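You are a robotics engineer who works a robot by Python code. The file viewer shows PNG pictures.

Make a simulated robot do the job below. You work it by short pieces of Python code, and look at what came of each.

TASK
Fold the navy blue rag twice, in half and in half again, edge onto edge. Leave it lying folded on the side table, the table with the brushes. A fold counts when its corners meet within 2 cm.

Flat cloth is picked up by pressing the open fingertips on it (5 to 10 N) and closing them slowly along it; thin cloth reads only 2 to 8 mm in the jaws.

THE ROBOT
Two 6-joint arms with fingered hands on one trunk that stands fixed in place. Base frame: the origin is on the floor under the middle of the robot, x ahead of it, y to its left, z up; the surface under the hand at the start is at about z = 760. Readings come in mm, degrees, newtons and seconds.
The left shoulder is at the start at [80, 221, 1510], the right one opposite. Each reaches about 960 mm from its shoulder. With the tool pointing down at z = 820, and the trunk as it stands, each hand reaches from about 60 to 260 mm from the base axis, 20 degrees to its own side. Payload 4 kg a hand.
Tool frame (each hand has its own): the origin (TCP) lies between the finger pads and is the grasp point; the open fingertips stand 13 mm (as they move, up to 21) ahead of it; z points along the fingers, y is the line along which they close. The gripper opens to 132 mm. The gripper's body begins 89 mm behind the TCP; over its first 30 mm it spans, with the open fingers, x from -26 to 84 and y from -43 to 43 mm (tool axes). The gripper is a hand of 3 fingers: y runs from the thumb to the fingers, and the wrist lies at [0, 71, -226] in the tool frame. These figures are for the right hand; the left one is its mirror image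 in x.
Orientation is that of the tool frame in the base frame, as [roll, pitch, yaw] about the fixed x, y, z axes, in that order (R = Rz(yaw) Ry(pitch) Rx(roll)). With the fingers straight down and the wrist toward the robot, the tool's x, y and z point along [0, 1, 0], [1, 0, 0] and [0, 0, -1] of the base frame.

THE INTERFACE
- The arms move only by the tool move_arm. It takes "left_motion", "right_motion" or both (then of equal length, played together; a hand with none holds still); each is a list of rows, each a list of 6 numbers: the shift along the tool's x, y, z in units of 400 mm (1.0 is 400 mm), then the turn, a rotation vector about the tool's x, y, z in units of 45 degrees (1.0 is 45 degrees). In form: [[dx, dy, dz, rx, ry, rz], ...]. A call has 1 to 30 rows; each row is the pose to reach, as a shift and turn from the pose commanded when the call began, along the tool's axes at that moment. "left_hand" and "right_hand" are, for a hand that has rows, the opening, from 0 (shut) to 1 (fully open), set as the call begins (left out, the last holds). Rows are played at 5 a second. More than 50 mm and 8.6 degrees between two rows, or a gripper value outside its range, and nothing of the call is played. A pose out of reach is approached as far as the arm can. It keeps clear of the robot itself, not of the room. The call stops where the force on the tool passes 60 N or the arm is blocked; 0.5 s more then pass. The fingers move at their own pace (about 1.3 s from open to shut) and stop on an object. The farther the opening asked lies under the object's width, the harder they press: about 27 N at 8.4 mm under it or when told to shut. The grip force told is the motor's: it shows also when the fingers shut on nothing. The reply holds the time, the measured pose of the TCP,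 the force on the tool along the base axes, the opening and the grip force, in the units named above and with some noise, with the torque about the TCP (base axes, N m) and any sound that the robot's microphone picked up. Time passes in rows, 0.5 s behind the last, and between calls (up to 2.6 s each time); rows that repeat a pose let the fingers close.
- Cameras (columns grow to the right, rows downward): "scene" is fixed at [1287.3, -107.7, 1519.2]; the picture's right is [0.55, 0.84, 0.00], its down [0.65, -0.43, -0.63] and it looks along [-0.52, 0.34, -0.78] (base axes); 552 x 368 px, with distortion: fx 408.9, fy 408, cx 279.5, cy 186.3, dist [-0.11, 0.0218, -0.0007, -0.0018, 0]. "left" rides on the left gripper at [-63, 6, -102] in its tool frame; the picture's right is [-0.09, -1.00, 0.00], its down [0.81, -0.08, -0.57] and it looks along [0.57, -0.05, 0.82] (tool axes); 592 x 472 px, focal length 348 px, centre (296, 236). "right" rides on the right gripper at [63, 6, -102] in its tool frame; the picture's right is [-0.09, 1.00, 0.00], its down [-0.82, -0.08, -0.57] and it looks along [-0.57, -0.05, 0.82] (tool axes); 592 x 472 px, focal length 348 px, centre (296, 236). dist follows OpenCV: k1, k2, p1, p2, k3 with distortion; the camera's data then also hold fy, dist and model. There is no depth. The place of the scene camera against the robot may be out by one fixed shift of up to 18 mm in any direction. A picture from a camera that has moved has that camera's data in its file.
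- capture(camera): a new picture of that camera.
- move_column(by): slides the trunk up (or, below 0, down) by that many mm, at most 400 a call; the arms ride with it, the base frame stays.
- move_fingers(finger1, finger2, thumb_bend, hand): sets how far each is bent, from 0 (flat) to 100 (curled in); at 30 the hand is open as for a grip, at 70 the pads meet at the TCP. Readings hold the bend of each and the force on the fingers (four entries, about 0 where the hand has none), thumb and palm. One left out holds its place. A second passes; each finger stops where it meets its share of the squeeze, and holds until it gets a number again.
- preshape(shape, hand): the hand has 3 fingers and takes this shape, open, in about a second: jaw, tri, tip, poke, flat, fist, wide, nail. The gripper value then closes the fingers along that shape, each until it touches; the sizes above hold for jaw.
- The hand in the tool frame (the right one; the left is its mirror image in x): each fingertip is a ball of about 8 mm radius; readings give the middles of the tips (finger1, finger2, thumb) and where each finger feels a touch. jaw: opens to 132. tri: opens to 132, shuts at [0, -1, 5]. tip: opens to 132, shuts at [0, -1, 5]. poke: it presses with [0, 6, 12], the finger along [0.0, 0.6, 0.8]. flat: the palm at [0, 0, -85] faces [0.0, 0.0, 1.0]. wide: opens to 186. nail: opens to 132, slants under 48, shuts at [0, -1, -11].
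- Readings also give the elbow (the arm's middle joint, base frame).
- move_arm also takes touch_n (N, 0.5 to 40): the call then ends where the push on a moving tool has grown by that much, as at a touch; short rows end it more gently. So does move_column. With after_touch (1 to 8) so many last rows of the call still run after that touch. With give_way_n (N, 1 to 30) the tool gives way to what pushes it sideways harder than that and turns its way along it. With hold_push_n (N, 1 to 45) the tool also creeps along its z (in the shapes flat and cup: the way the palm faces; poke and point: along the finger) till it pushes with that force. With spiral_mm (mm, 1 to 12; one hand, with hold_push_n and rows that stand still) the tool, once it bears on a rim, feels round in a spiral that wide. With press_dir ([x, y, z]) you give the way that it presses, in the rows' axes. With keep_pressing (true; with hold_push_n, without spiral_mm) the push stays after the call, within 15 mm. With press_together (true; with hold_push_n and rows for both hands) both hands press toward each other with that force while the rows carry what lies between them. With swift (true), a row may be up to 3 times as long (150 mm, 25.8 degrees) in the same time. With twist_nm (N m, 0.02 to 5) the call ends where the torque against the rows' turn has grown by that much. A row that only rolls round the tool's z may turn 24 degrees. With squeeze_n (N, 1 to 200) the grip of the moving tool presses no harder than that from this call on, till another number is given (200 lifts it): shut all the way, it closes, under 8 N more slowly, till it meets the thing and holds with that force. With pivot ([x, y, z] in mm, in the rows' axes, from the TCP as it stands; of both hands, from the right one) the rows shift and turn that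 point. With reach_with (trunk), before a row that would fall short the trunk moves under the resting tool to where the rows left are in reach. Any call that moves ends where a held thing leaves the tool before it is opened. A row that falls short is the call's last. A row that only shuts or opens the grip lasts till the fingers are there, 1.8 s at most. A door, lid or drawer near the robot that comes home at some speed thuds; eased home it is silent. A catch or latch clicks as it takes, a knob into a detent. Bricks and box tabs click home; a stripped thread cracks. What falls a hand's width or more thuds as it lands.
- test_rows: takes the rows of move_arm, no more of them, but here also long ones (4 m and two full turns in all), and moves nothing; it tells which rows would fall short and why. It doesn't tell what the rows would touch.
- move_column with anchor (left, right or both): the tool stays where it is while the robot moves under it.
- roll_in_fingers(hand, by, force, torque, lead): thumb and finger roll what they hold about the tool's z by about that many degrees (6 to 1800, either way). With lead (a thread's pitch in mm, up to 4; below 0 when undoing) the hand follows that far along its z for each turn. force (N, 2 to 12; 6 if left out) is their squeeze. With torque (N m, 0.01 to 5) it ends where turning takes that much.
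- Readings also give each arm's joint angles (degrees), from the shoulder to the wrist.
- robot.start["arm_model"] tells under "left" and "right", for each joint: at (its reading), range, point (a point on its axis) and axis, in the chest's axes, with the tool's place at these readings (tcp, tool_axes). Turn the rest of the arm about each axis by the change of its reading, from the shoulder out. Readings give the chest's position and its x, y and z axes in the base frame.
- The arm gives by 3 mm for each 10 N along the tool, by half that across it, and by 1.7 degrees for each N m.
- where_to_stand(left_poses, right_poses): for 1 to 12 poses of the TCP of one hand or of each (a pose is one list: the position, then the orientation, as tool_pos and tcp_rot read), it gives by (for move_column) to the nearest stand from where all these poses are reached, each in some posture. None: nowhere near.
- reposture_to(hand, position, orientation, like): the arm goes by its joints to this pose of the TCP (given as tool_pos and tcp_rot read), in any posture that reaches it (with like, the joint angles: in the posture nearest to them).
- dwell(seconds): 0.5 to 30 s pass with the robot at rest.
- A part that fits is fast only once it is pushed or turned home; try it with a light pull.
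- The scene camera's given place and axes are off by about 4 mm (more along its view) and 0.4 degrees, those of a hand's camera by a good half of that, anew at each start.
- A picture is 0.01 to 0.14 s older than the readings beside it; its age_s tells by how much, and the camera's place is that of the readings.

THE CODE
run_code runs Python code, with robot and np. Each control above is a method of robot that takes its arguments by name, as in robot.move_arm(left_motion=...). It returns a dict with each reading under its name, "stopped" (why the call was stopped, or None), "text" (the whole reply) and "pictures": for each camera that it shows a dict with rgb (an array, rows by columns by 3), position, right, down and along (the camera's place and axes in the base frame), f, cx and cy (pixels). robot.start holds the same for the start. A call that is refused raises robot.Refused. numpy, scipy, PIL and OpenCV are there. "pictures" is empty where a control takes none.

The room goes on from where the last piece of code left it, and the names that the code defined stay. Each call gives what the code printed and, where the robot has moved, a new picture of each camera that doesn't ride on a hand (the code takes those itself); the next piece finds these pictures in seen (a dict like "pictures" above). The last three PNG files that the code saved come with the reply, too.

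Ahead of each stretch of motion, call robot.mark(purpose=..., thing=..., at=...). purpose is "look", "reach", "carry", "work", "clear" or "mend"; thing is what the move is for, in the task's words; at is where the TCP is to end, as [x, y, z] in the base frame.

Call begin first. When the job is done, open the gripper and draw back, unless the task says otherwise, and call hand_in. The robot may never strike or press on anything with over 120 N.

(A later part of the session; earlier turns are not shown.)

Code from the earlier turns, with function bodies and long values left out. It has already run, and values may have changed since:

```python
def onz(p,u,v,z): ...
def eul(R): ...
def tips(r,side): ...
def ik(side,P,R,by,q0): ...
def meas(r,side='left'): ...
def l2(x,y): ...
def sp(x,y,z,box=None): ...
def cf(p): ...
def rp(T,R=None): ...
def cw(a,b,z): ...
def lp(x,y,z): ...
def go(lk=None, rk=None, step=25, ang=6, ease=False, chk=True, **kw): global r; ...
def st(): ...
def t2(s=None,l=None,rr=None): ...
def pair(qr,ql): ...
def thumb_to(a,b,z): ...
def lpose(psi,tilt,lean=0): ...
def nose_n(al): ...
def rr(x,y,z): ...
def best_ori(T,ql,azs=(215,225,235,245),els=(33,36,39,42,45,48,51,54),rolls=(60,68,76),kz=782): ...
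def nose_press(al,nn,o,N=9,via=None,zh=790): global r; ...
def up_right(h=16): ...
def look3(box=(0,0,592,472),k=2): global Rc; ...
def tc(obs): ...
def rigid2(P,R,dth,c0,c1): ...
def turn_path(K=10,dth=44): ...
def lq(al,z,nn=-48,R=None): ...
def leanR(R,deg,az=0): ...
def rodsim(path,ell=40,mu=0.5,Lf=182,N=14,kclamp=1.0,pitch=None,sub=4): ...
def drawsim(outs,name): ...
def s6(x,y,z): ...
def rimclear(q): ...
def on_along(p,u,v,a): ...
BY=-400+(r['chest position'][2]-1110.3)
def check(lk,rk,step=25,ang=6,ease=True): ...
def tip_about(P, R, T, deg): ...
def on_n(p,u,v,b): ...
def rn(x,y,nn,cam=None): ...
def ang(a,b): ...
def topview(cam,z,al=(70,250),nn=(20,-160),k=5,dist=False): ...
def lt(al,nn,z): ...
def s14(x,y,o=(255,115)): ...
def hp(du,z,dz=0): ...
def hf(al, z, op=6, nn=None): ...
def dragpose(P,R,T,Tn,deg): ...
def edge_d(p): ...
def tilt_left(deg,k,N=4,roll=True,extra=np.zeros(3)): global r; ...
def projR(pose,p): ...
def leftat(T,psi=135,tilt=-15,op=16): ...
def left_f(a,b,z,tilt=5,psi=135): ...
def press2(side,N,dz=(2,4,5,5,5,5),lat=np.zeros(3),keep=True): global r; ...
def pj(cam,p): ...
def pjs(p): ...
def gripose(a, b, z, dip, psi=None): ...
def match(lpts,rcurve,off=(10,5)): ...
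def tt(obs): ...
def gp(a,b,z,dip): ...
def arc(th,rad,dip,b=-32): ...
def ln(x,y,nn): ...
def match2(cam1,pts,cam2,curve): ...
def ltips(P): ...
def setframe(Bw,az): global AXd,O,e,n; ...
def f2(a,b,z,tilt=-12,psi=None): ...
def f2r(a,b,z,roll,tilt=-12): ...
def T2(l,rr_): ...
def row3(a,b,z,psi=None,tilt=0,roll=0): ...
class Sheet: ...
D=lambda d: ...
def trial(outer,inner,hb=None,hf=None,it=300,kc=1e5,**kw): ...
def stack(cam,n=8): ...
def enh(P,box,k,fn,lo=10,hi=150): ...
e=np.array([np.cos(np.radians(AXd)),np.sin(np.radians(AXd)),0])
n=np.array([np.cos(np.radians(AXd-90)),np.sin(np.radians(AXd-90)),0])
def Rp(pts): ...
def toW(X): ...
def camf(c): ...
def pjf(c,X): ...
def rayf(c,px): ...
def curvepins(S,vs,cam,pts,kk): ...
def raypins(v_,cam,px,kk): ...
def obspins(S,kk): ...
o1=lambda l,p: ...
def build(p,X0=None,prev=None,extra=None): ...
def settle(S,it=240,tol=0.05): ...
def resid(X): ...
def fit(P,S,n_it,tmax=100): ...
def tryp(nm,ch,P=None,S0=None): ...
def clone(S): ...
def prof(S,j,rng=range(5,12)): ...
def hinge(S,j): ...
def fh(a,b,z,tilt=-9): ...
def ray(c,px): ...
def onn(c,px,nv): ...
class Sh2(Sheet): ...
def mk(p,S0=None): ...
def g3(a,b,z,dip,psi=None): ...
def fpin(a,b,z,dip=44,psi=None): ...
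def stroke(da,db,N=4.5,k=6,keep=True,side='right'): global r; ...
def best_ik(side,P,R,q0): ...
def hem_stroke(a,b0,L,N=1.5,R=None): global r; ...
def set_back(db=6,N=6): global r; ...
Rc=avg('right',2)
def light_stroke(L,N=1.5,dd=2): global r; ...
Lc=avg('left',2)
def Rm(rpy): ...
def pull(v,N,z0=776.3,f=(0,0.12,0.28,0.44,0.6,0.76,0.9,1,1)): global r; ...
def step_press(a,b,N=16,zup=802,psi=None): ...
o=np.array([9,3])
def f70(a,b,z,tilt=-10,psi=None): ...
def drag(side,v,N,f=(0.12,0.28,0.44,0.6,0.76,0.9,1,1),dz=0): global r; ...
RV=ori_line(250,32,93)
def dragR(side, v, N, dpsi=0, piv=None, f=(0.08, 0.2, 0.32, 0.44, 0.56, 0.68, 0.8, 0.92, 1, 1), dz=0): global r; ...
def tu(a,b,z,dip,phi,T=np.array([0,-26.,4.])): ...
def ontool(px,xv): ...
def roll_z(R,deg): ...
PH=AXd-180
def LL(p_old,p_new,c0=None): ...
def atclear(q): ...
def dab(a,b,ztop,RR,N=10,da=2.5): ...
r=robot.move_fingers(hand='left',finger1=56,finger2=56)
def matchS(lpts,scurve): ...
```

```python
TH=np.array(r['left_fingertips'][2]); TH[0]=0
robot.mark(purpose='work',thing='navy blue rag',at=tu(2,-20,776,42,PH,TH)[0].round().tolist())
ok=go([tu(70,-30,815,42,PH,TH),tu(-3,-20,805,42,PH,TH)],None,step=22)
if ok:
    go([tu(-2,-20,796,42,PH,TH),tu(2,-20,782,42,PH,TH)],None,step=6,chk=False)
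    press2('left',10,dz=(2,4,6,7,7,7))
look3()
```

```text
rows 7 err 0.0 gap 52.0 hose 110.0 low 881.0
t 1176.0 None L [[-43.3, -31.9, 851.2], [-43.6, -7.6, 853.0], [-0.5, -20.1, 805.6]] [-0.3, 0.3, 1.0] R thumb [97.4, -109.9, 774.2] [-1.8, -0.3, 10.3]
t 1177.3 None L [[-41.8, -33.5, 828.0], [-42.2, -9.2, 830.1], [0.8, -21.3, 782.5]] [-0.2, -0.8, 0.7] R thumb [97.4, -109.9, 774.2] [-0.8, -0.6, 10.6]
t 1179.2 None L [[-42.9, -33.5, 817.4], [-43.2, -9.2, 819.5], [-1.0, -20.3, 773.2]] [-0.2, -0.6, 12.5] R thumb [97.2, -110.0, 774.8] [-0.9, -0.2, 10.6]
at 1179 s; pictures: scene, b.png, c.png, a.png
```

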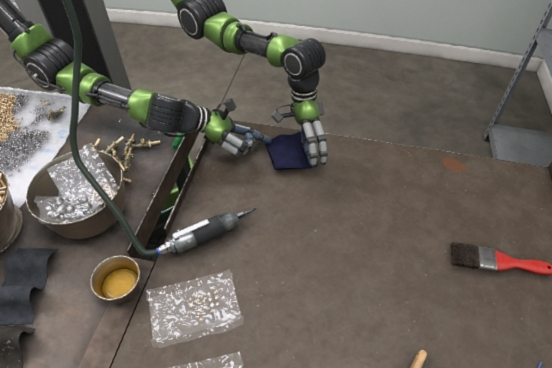

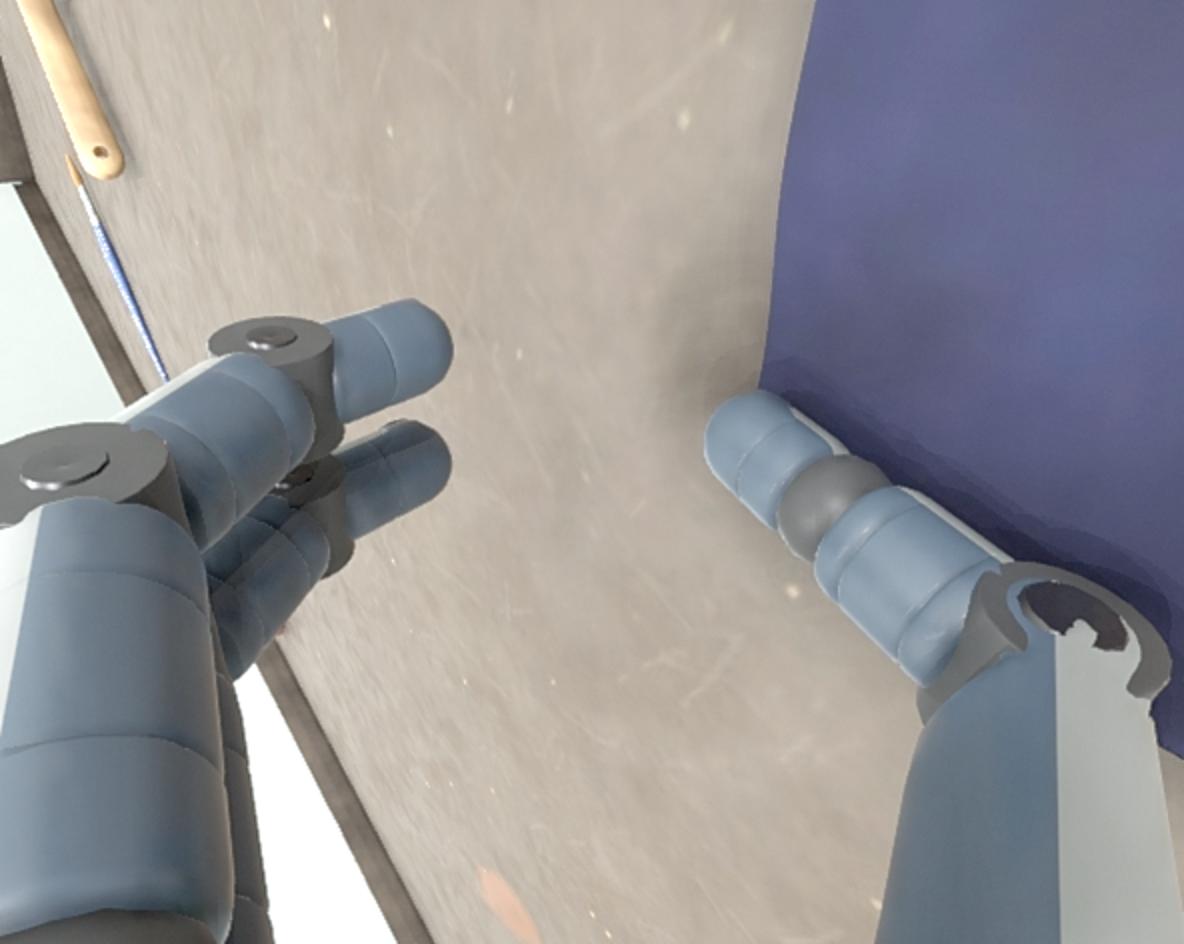

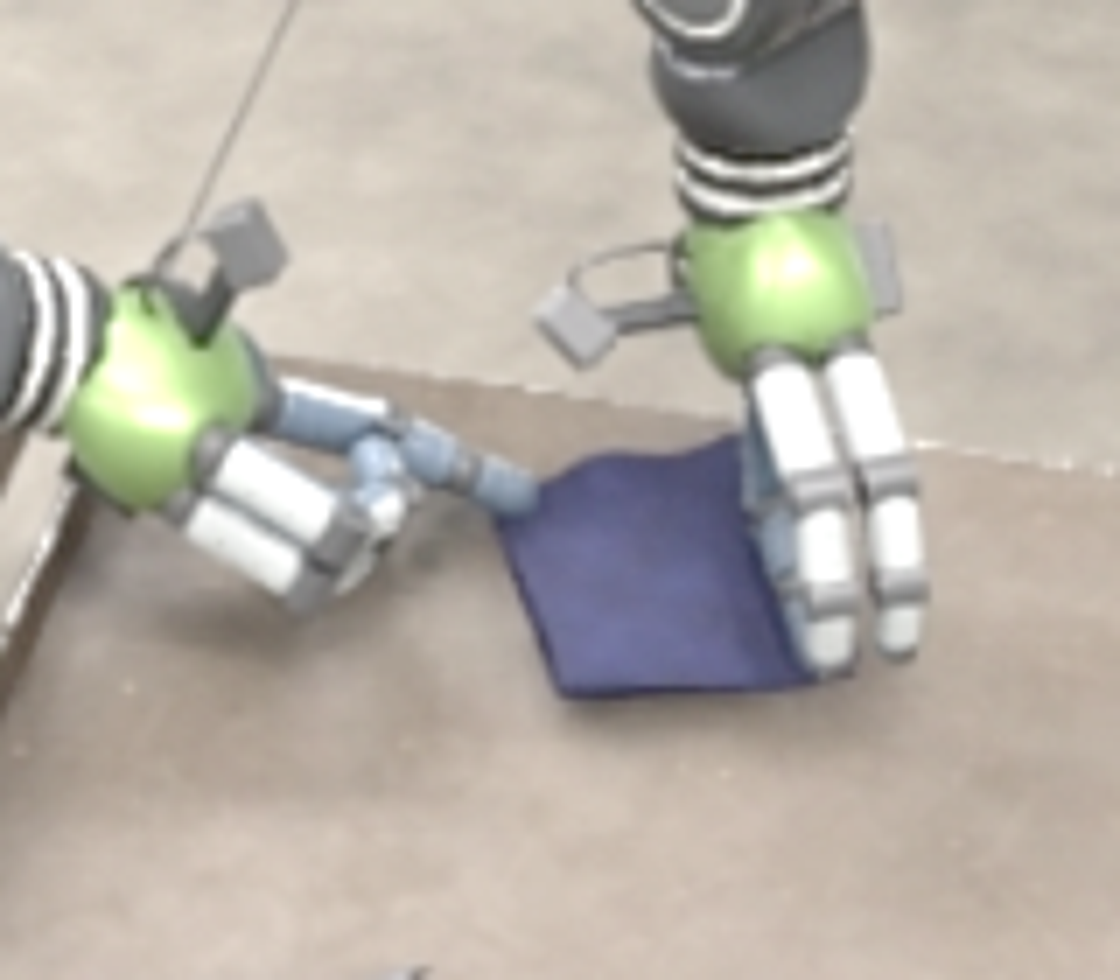

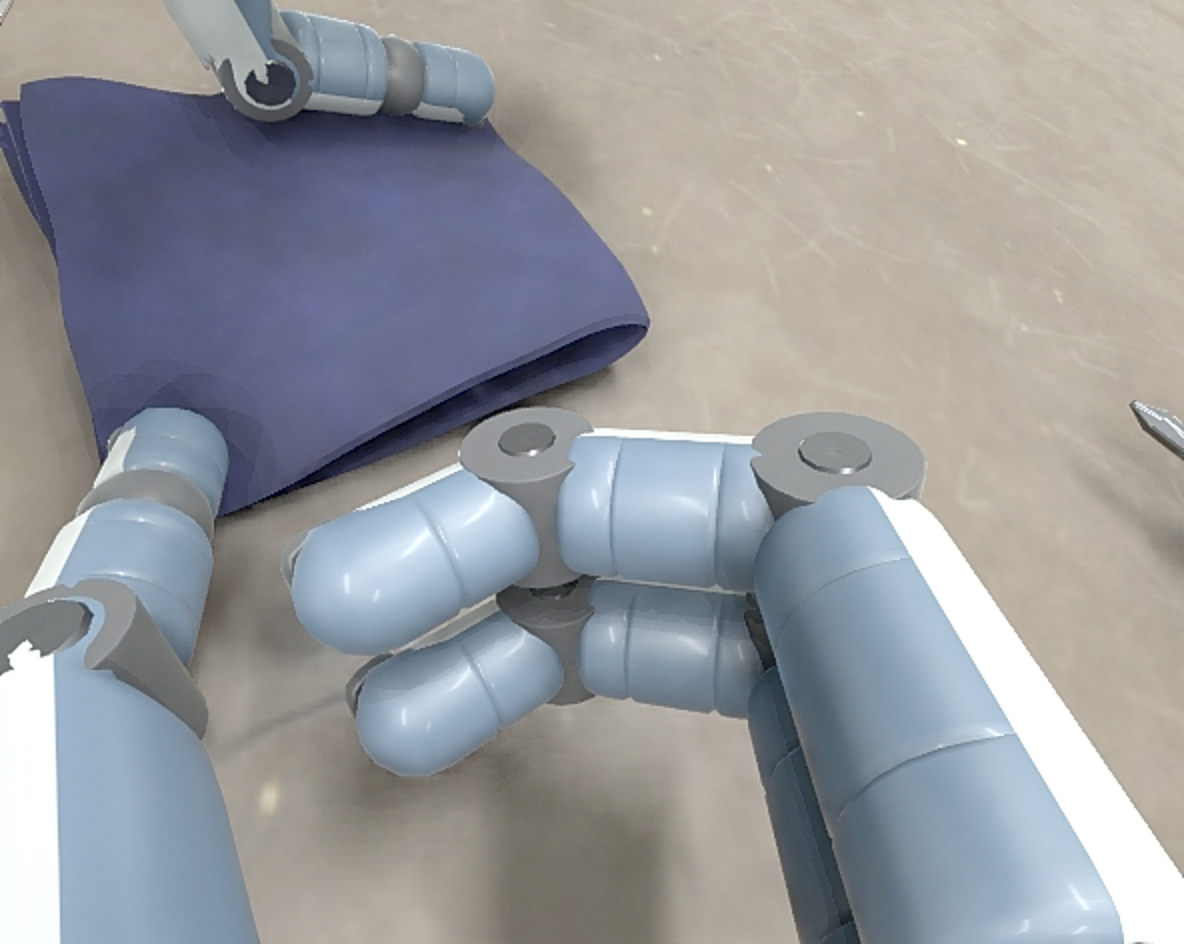

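```python
print('C',onn(Rc,(21+9,85+3),-14),'apex',rr(487+9,122+3,765))
def dabh(a,b0,b1,ztop,N=10):
    T0=tips(r,'right')[2]
    go(None,[rp(T0+np.array([0,0,20.]),RV),rp(cw((a+cf(T0)[0])/2,b0,ztop+10),RV),rp(cw(a,b0,ztop+5),RV)],step=14)
    go(None,[rp(cw(a,b1,783),RV)],step=8,chk=False)
    press2('right',N,dz=(2,4,6,7,7,7))
robot.mark(purpose='work',thing='navy blue rag',at=rp(cw(64,-109,776),RV)[0].round().tolist())
dabh(64,-106,-109,810)
look3()
```

```text
C [101.  -14.  782.3] apex [ -7.2 -24.6 765. ]
rows 6 err 0.0 gap 22.0 hose 78.0 low 885.0
t 1181.0 None L [[-44.0, -33.5, 820.7], [-44.4, -9.2, 822.9], [1.1, -21.2, 773.7]] [1.0, -0.8, 11.2] R thumb [65.5, -107.7, 809.9] [0.5, -0.1, 0.0]
t 1182.5 None L [[-42.3, -32.5, 821.4], [-42.7, -8.3, 823.5], [2.9, -20.4, 774.4]] [1.9, 0.4, 10.1] R thumb [62.7, -108.4, 781.9] [0.1, 0.4, 0.5]
t 1184.3 None L [[-41.8, -32.4, 820.9], [-42.2, -8.1, 823.1], [1.8, -20.0, 775.3]] [-0.6, -1.3, 8.7] R thumb [62.9, -107.1, 776.7] [-1.3, -0.8, 9.0]
at 1184 s; pictures: scene, b.png, c.png, a.png
```

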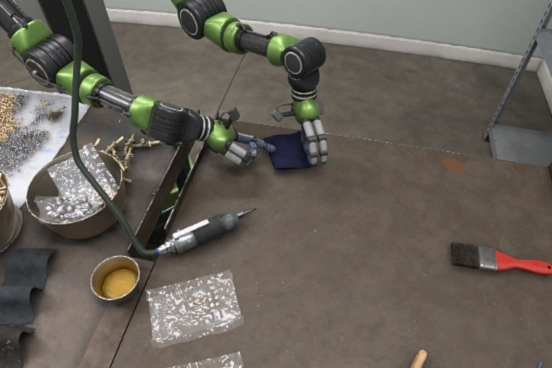

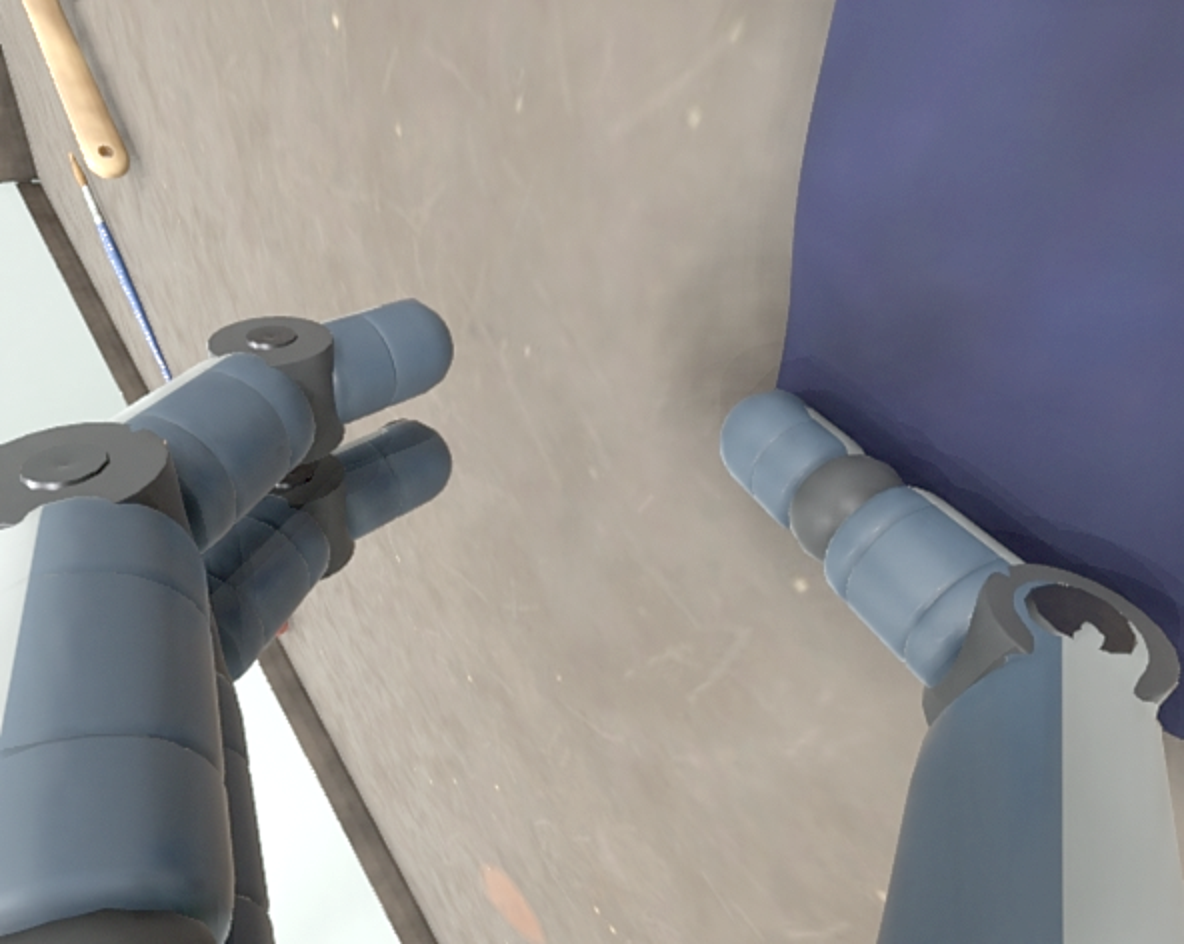

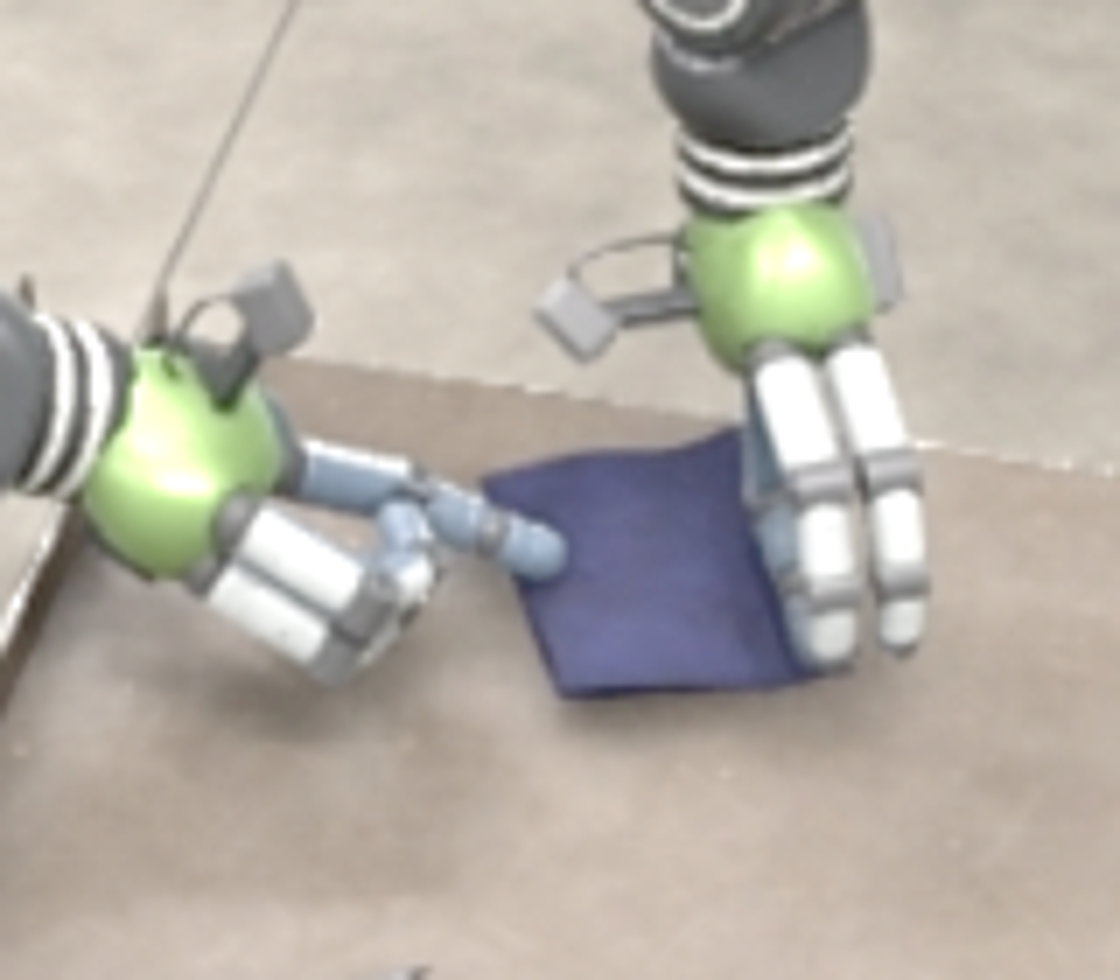

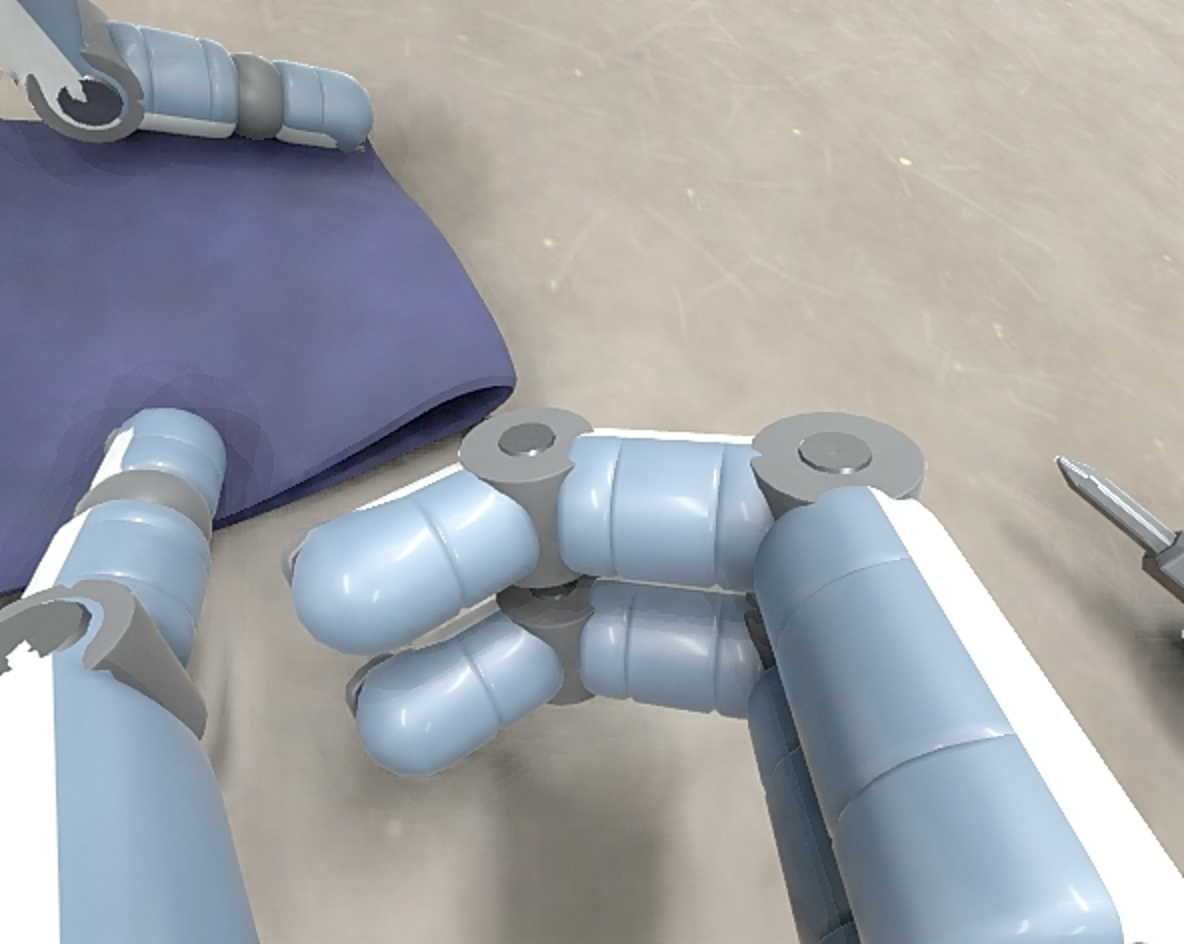

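```python
T0=tips(r,'right')[2]; P,R=meas(r,'left')
kR=[rp(T0+np.array([0,0,25.]),RV),rp(cw(70,-125,825),RV),rp(cw(88,-152,830),RV)]
kL=[(P+np.array([0,0,30.]),R),tu(25,-25,830,42,PH,TH),tu(90,-45,835,42,PH,TH),tu(126,-64,812,42,PH,TH)]
robot.mark(purpose='clear',thing='navy blue rag',at=kL[-1][0].round().tolist())
go(kL,kR,step=18)
look3()
```

```text
rows 11 err 0.0 gap 52.0 hose 65.0 low 869.0
t 1187.2 None L [[82.8, -76.5, 851.0], [82.5, -52.2, 852.8], [126.6, -64.8, 805.4]] [-0.1, -0.2, 0.0] R thumb [88.8, -152.2, 821.4] [-0.2, -0.2, -0.7]
at 1187 s; pictures: scene, b.png, c.png, a.png
```

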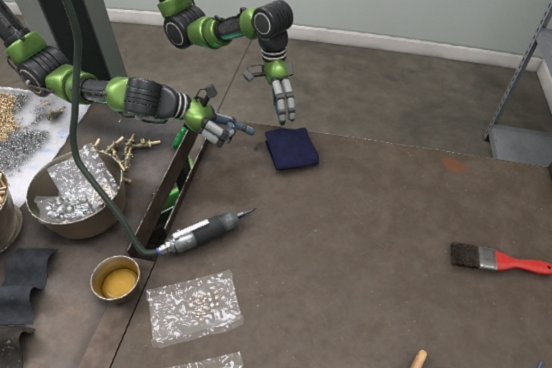

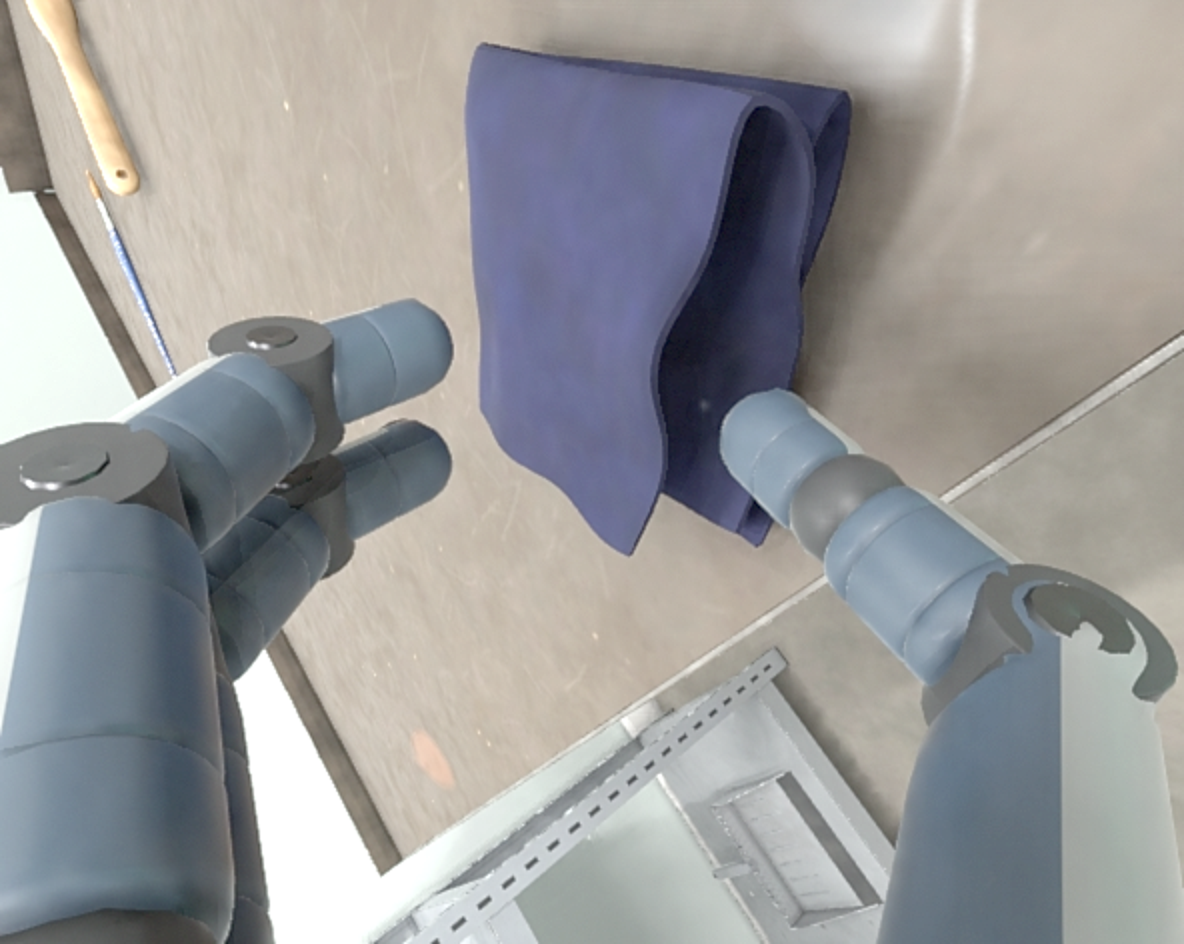

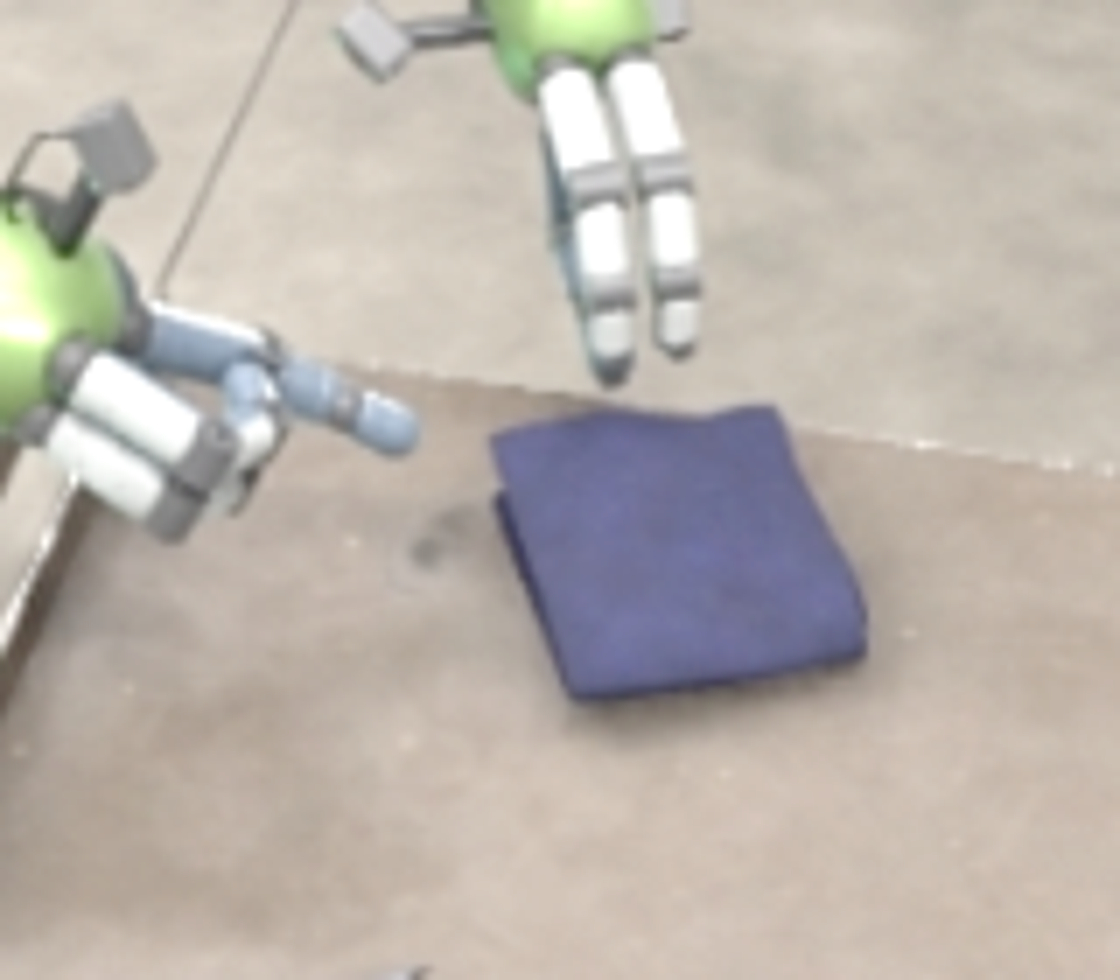

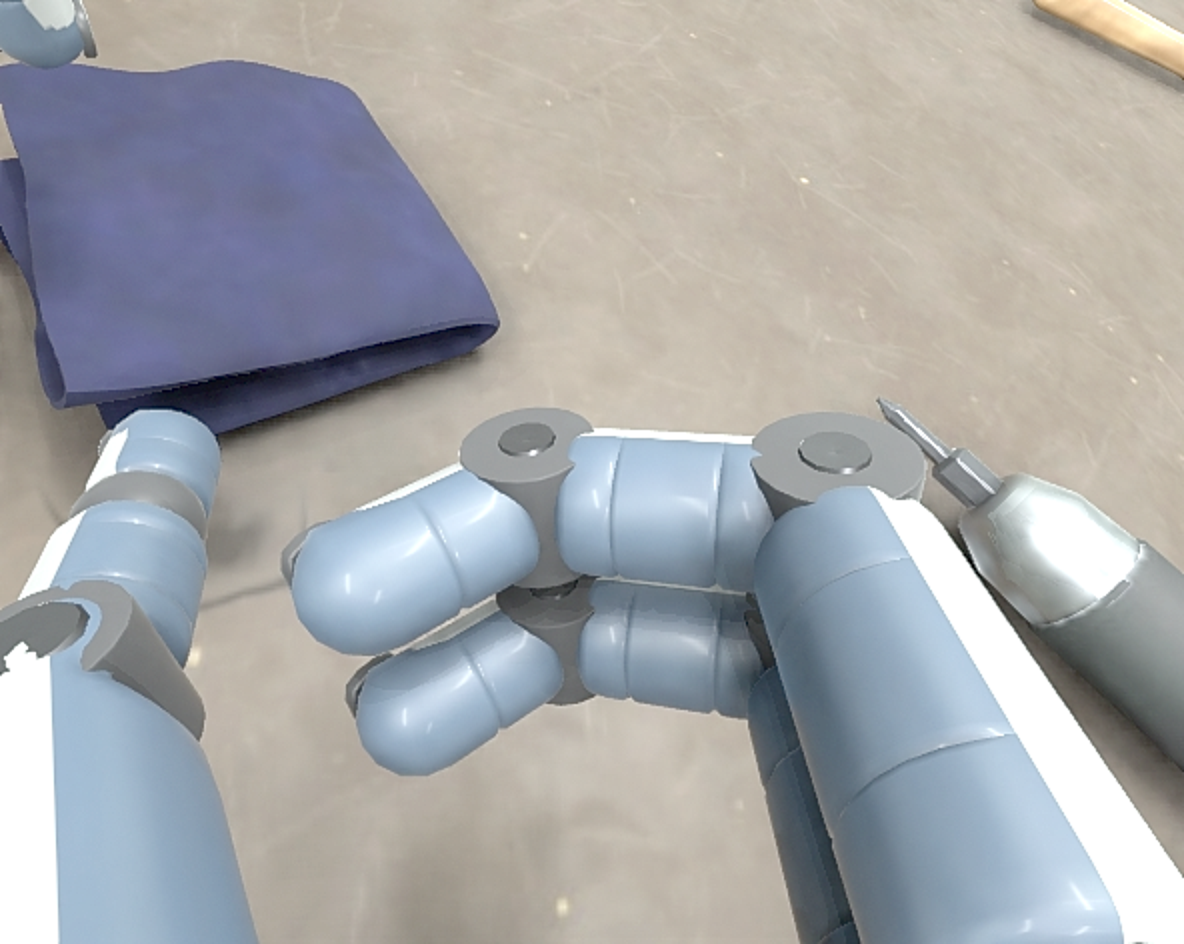

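```python
print('C',t2(s=(775,407),l=(629,556)),'NR',t2(s=(490,438),l=(760,98)),T2((760,98),(62,404)),'NL',t2(s=(494,497),l=(845,92)),'J',T2((482,45),(498,325)))
print('A',lp(757,547,771),'D',lp(737,532,777))
_=matchS([(742,115),(728,170),(715,230),(695,280),(670,325),(656,370),(660,420),(665,465),(655,510),(632,552)],[(490,438),(520,430),(560,420),(600,411),(640,411),(680,417),(715,413),(745,408),(775,407)])
enh(stack('left'),(290,200,410,290),9,'a.png')
```

```text
C ([93.4, -9.6, 800.4], 0.7) NR ([102.4, -114.9, 798.3], 0.1) ([105.1, -116.4, 799.8], [1.9, 1.9]) NL ([100.9, -115.0, 769.7], 0.5) J ([-5.1, -111.5, 778.1], [0.8, 0.8])
A [111.9 -10.  771. ] D [108.3 -15.6 777. ]
(742, 115) [ 101.1 -112.1  800.5] 1.0
(728, 170) [ 101.2 -103.6  801.5] 1.0
(715, 230) [101.3 -93.6 802. ] 0.6
(695, 280) [100.5 -84.4 804. ] 0.5
(670, 325) [ 98.5 -75.2 806.5] 0.7
(656, 370) [ 96.9 -64.9 806.5] 0.8
(660, 420) [ 96.3 -51.1 801.5] 0.8
(665, 465) [ 97.3 -38.4 798. ] 0.8
(655, 510) [ 96.9 -24.9 798. ] 1.0
(632, 552) [ 93.7 -10.1 800. ] 1.7
at 1187 s; pictures: a.png
```

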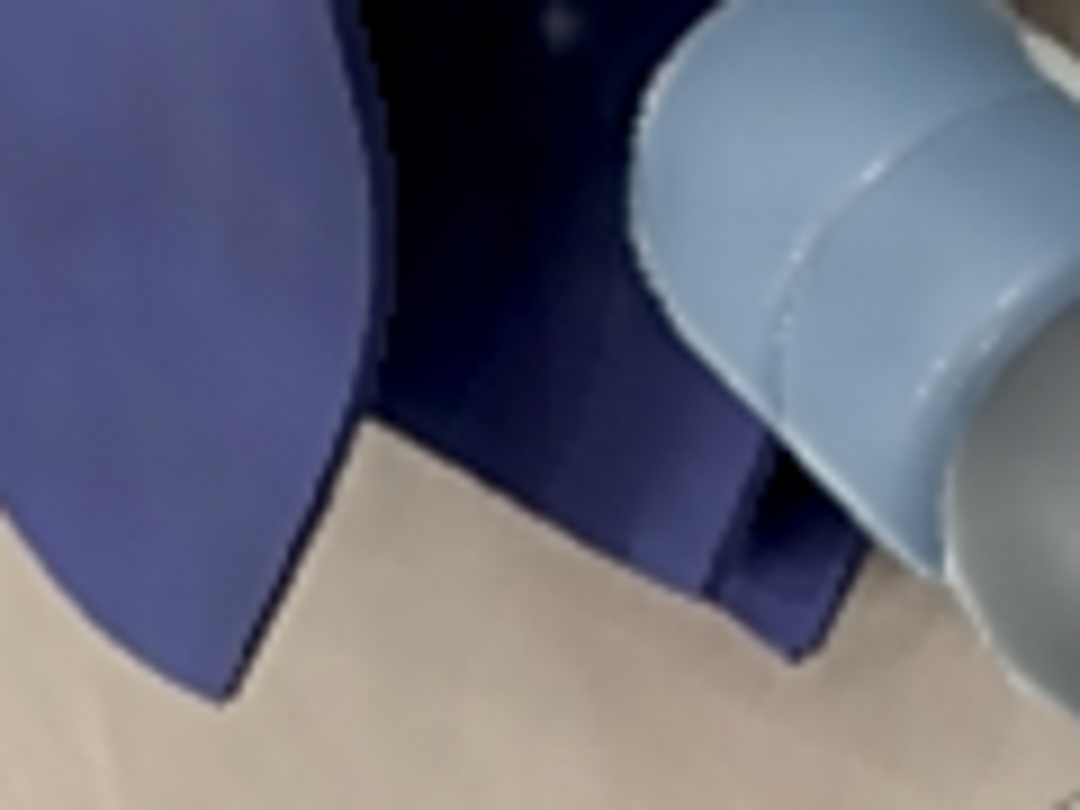

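```python
for nv in (-5,-9):
    print(nv,[onn(Rc,(x+9,y+3),nv).tolist() for x,y in [(0,68),(100,66),(130,71),(155,72),(190,65),(230,60),(290,70),(340,82),(358,97)]])
    print('  L',[onn(Lc,p,nv).tolist() for p in [(629,556),(605,540),(580,510),(555,483),(525,467),(500,447),(488,422),(481,408)]])
PHV=PH+28
T66=np.array([0,-15.9,4.3])
dv=-np.cos(np.radians(28))*e+np.sin(np.radians(28))*n
print('heading',np.degrees(np.arctan2(dv[1],dv[0])),PHV)
for a,b,z in [(116,-46,787),(76,-24,788)]:
    P,R=tu(a,b,z,42,PHV,T66); ql,e1=ik('left',P,R,BY,np.array(r['left_joint angles'])); print(round(e1,1),ql.round(),pair(np.array(r['right_joint angles']),ql),cf(P+R@np.array([-63,6,-102])))
```

```text
-5 [[96.9, -5.0, 796.3], [73.5, -5.0, 795.1], [66.3, -5.0, 793.0], [59.9, -5.0, 792.2], [50.0, -5.0, 793.7], [38.4, -5.0, 794.4], [20.6, -5.0, 789.8], [4.4, -5.0, 784.1], [-1.9, -5.0, 777.9]]
  L [[90.7, -5.0, 797.2], [82.2, -5.0, 798.0], [68.4, -5.0, 794.9], [54.2, -5.0, 792.5], [42.6, -5.0, 794.9], [29.4, -5.0, 794.7], [14.9, -5.0, 789.1], [6.0, -5.0, 785.8]]
-9 [[96.6, -9.0, 799.1], [73.6, -9.0, 797.9], [66.6, -9.0, 795.8], [60.3, -9.0, 795.0], [50.5, -9.0, 796.4], [39.2, -9.0, 797.2], [21.8, -9.0, 792.6], [5.8, -9.0, 787.1], [-0.4, -9.0, 780.9]]
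  L [[93.6, -9.0, 800.7], [85.3, -9.0, 801.5], [72.0, -9.0, 798.6], [58.3, -9.0, 796.3], [47.1, -9.0, 798.5], [34.3, -9.0, 798.3], [20.3, -9.0, 792.9], [11.7, -9.0, 789.7]]
heading 8.199999999999978 8.199999999999989
0.0 [  15.   18.    0.   96.    1. -106.   -6.] (42, 'thumb2', [621.0, 215.0, 844.0], 'cam', [602.0, 287.0, 874.0]) [ 143.2 -131.8  874.4]
0.0 [  14.   25.    0.   86.    1. -103.   -6.] (37, 'thumb', [643.0, 249.0, 820.0], 'cam', [647.0, 294.0, 875.0]) [ 103.2 -109.8  875.4]
at 1187 s; pictures: none, as the robot has not moved
```

```python
PHV=PH+32
robot.mark(purpose='mend',thing='navy blue rag',at=tu(75,-24,787,42,PHV,T66)[0].round().tolist())
r=robot.move_fingers(hand='left',thumb_bend=66); print(r['left_bend'])
go([tu(124,-55,795,42,PH+20,T66),tu(116,-49.5,787,42,PHV,T66)],None,step=12)
T66=np.array(r['left_fingertips'][2]); T66[0]=0; print(T66)
go([tu(96,-37,786.5,42,PHV,T66),tu(76,-24.5,786.5,42,PHV,T66)],None,step=9)
look3()
```

```text
[56.0, 55.0, 66.0]
rows 6 err 0.0 gap 35.0 hose 72.0 low 866.0
t 1189.8 None L [[81.0, -40.8, 821.0], [93.4, -19.9, 822.7], [115.0, -46.8, 787.8]] [-0.6, 0.4, 0.8] R thumb [89.0, -152.2, 821.6] [-0.4, 0.8, 0.6]
[  0.  -15.7   4. ]
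rows 6 err 0.0 gap 31.0 hose 72.0 low 866.0
t 1191.6 None L [[45.2, -18.7, 819.0], [57.8, 2.1, 820.9], [79.2, -24.9, 785.9]] [0.3, -0.7, 0.7] R thumb [88.9, -152.3, 821.5] [-0.2, -0.4, -0.5]
at 1192 s; pictures: scene, b.png, c.png, a.png
```

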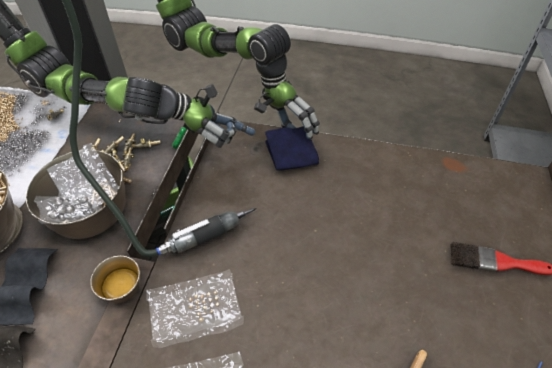

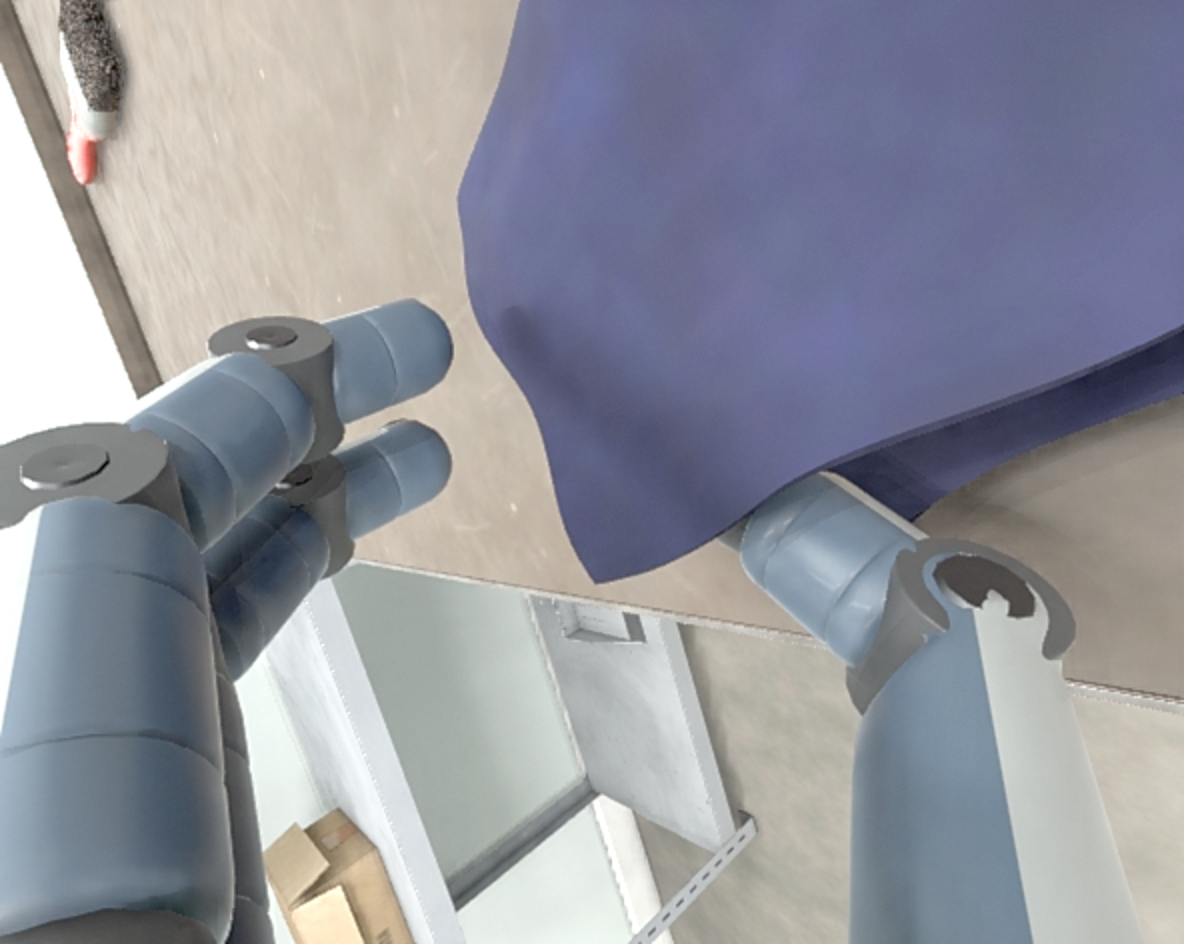

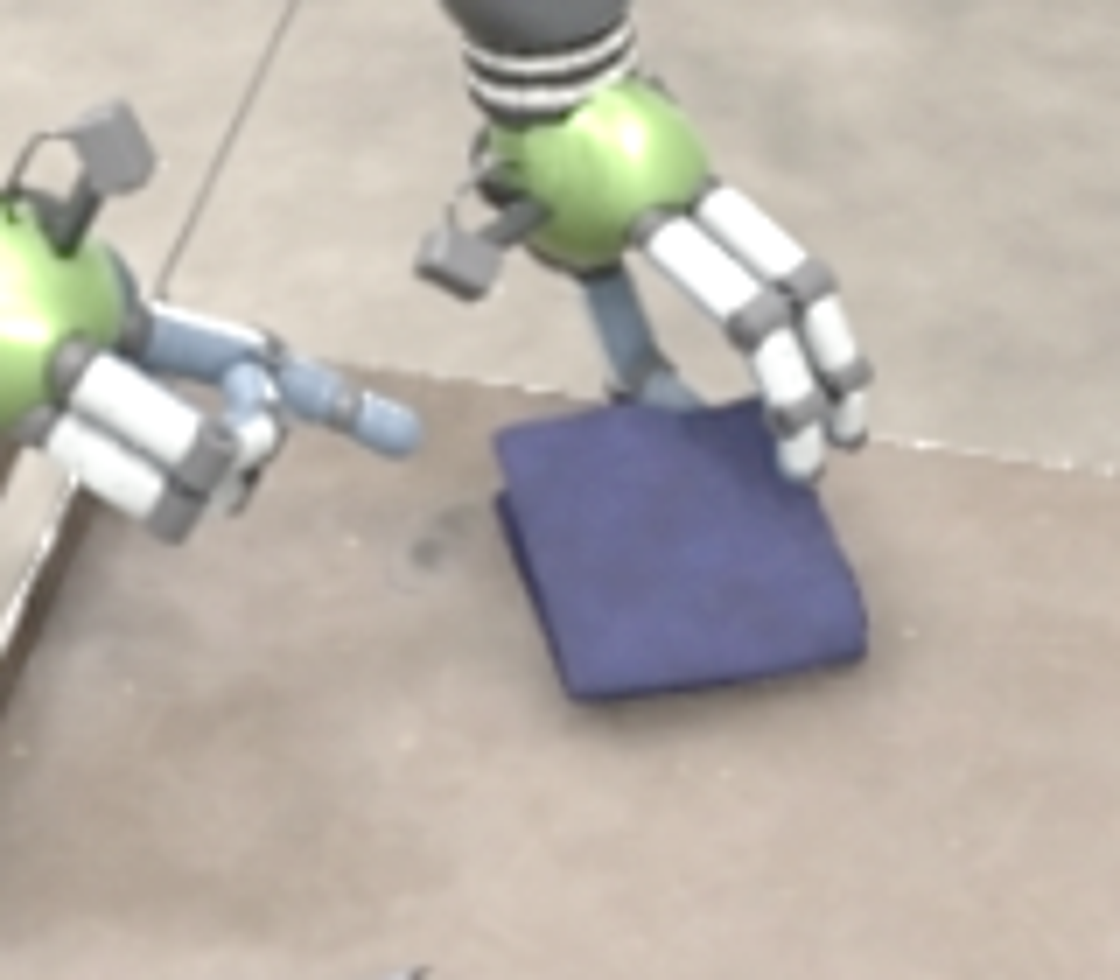

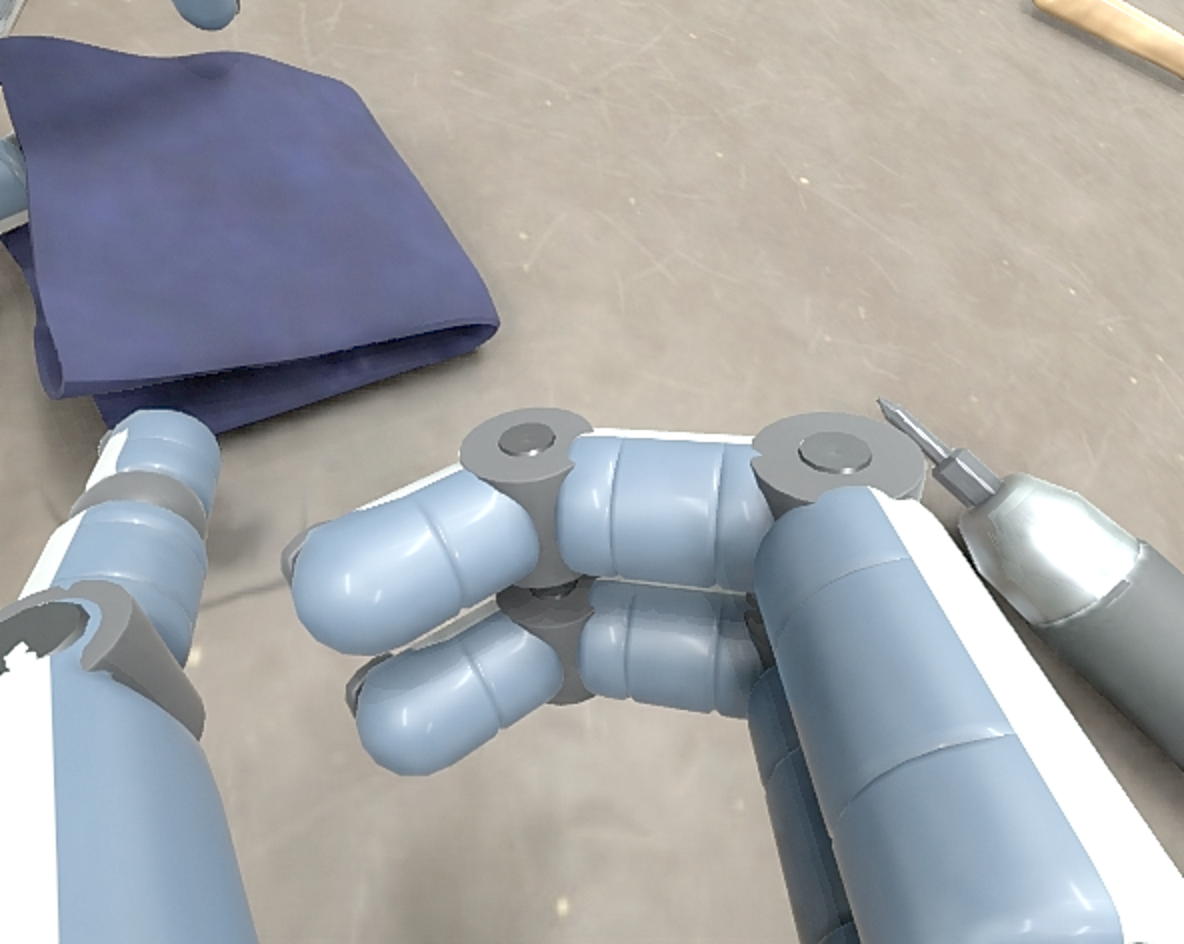

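```python
robot.mark(purpose='mend',thing='navy blue rag',at=np.round(r['left_tool_pos']).tolist())
r=robot.move_fingers(hand='left',finger1=80,finger2=80); print(r['left_fingertips'],r['left_bend'],r['left_finger forces'])
r=robot.dwell(seconds=0.8); print(r['left_fingertips'],r['left_bend'],r['left_finger forces'])
st(); look3()
```

```text
[[-11.9, -1.9, -5.6], [11.8, -1.3, -6.0], [0.7, -15.7, 4.0]] [77.0, 77.0, 66.0] [0.1, 0.0, 0.0, 0.0, 0.1, 0.1]
[[-11.9, -6.1, -7.3], [11.8, -6.0, -6.8], [0.3, -17.7, 4.0]] [79.0, 79.0, 66.0] [0.1, 0.0, 0.0, 0.0, 0.1, 0.0]
t 1193.9 None L [[73.8, -36.5, 800.7], [86.0, -16.3, 800.4], [79.7, -25.9, 784.5]] [0.0, 0.7, 0.0] R thumb [88.8, -152.3, 821.5] [0.3, -0.7, 0.3]
at 1194 s; pictures: scene, b.png, c.png, a.png
```

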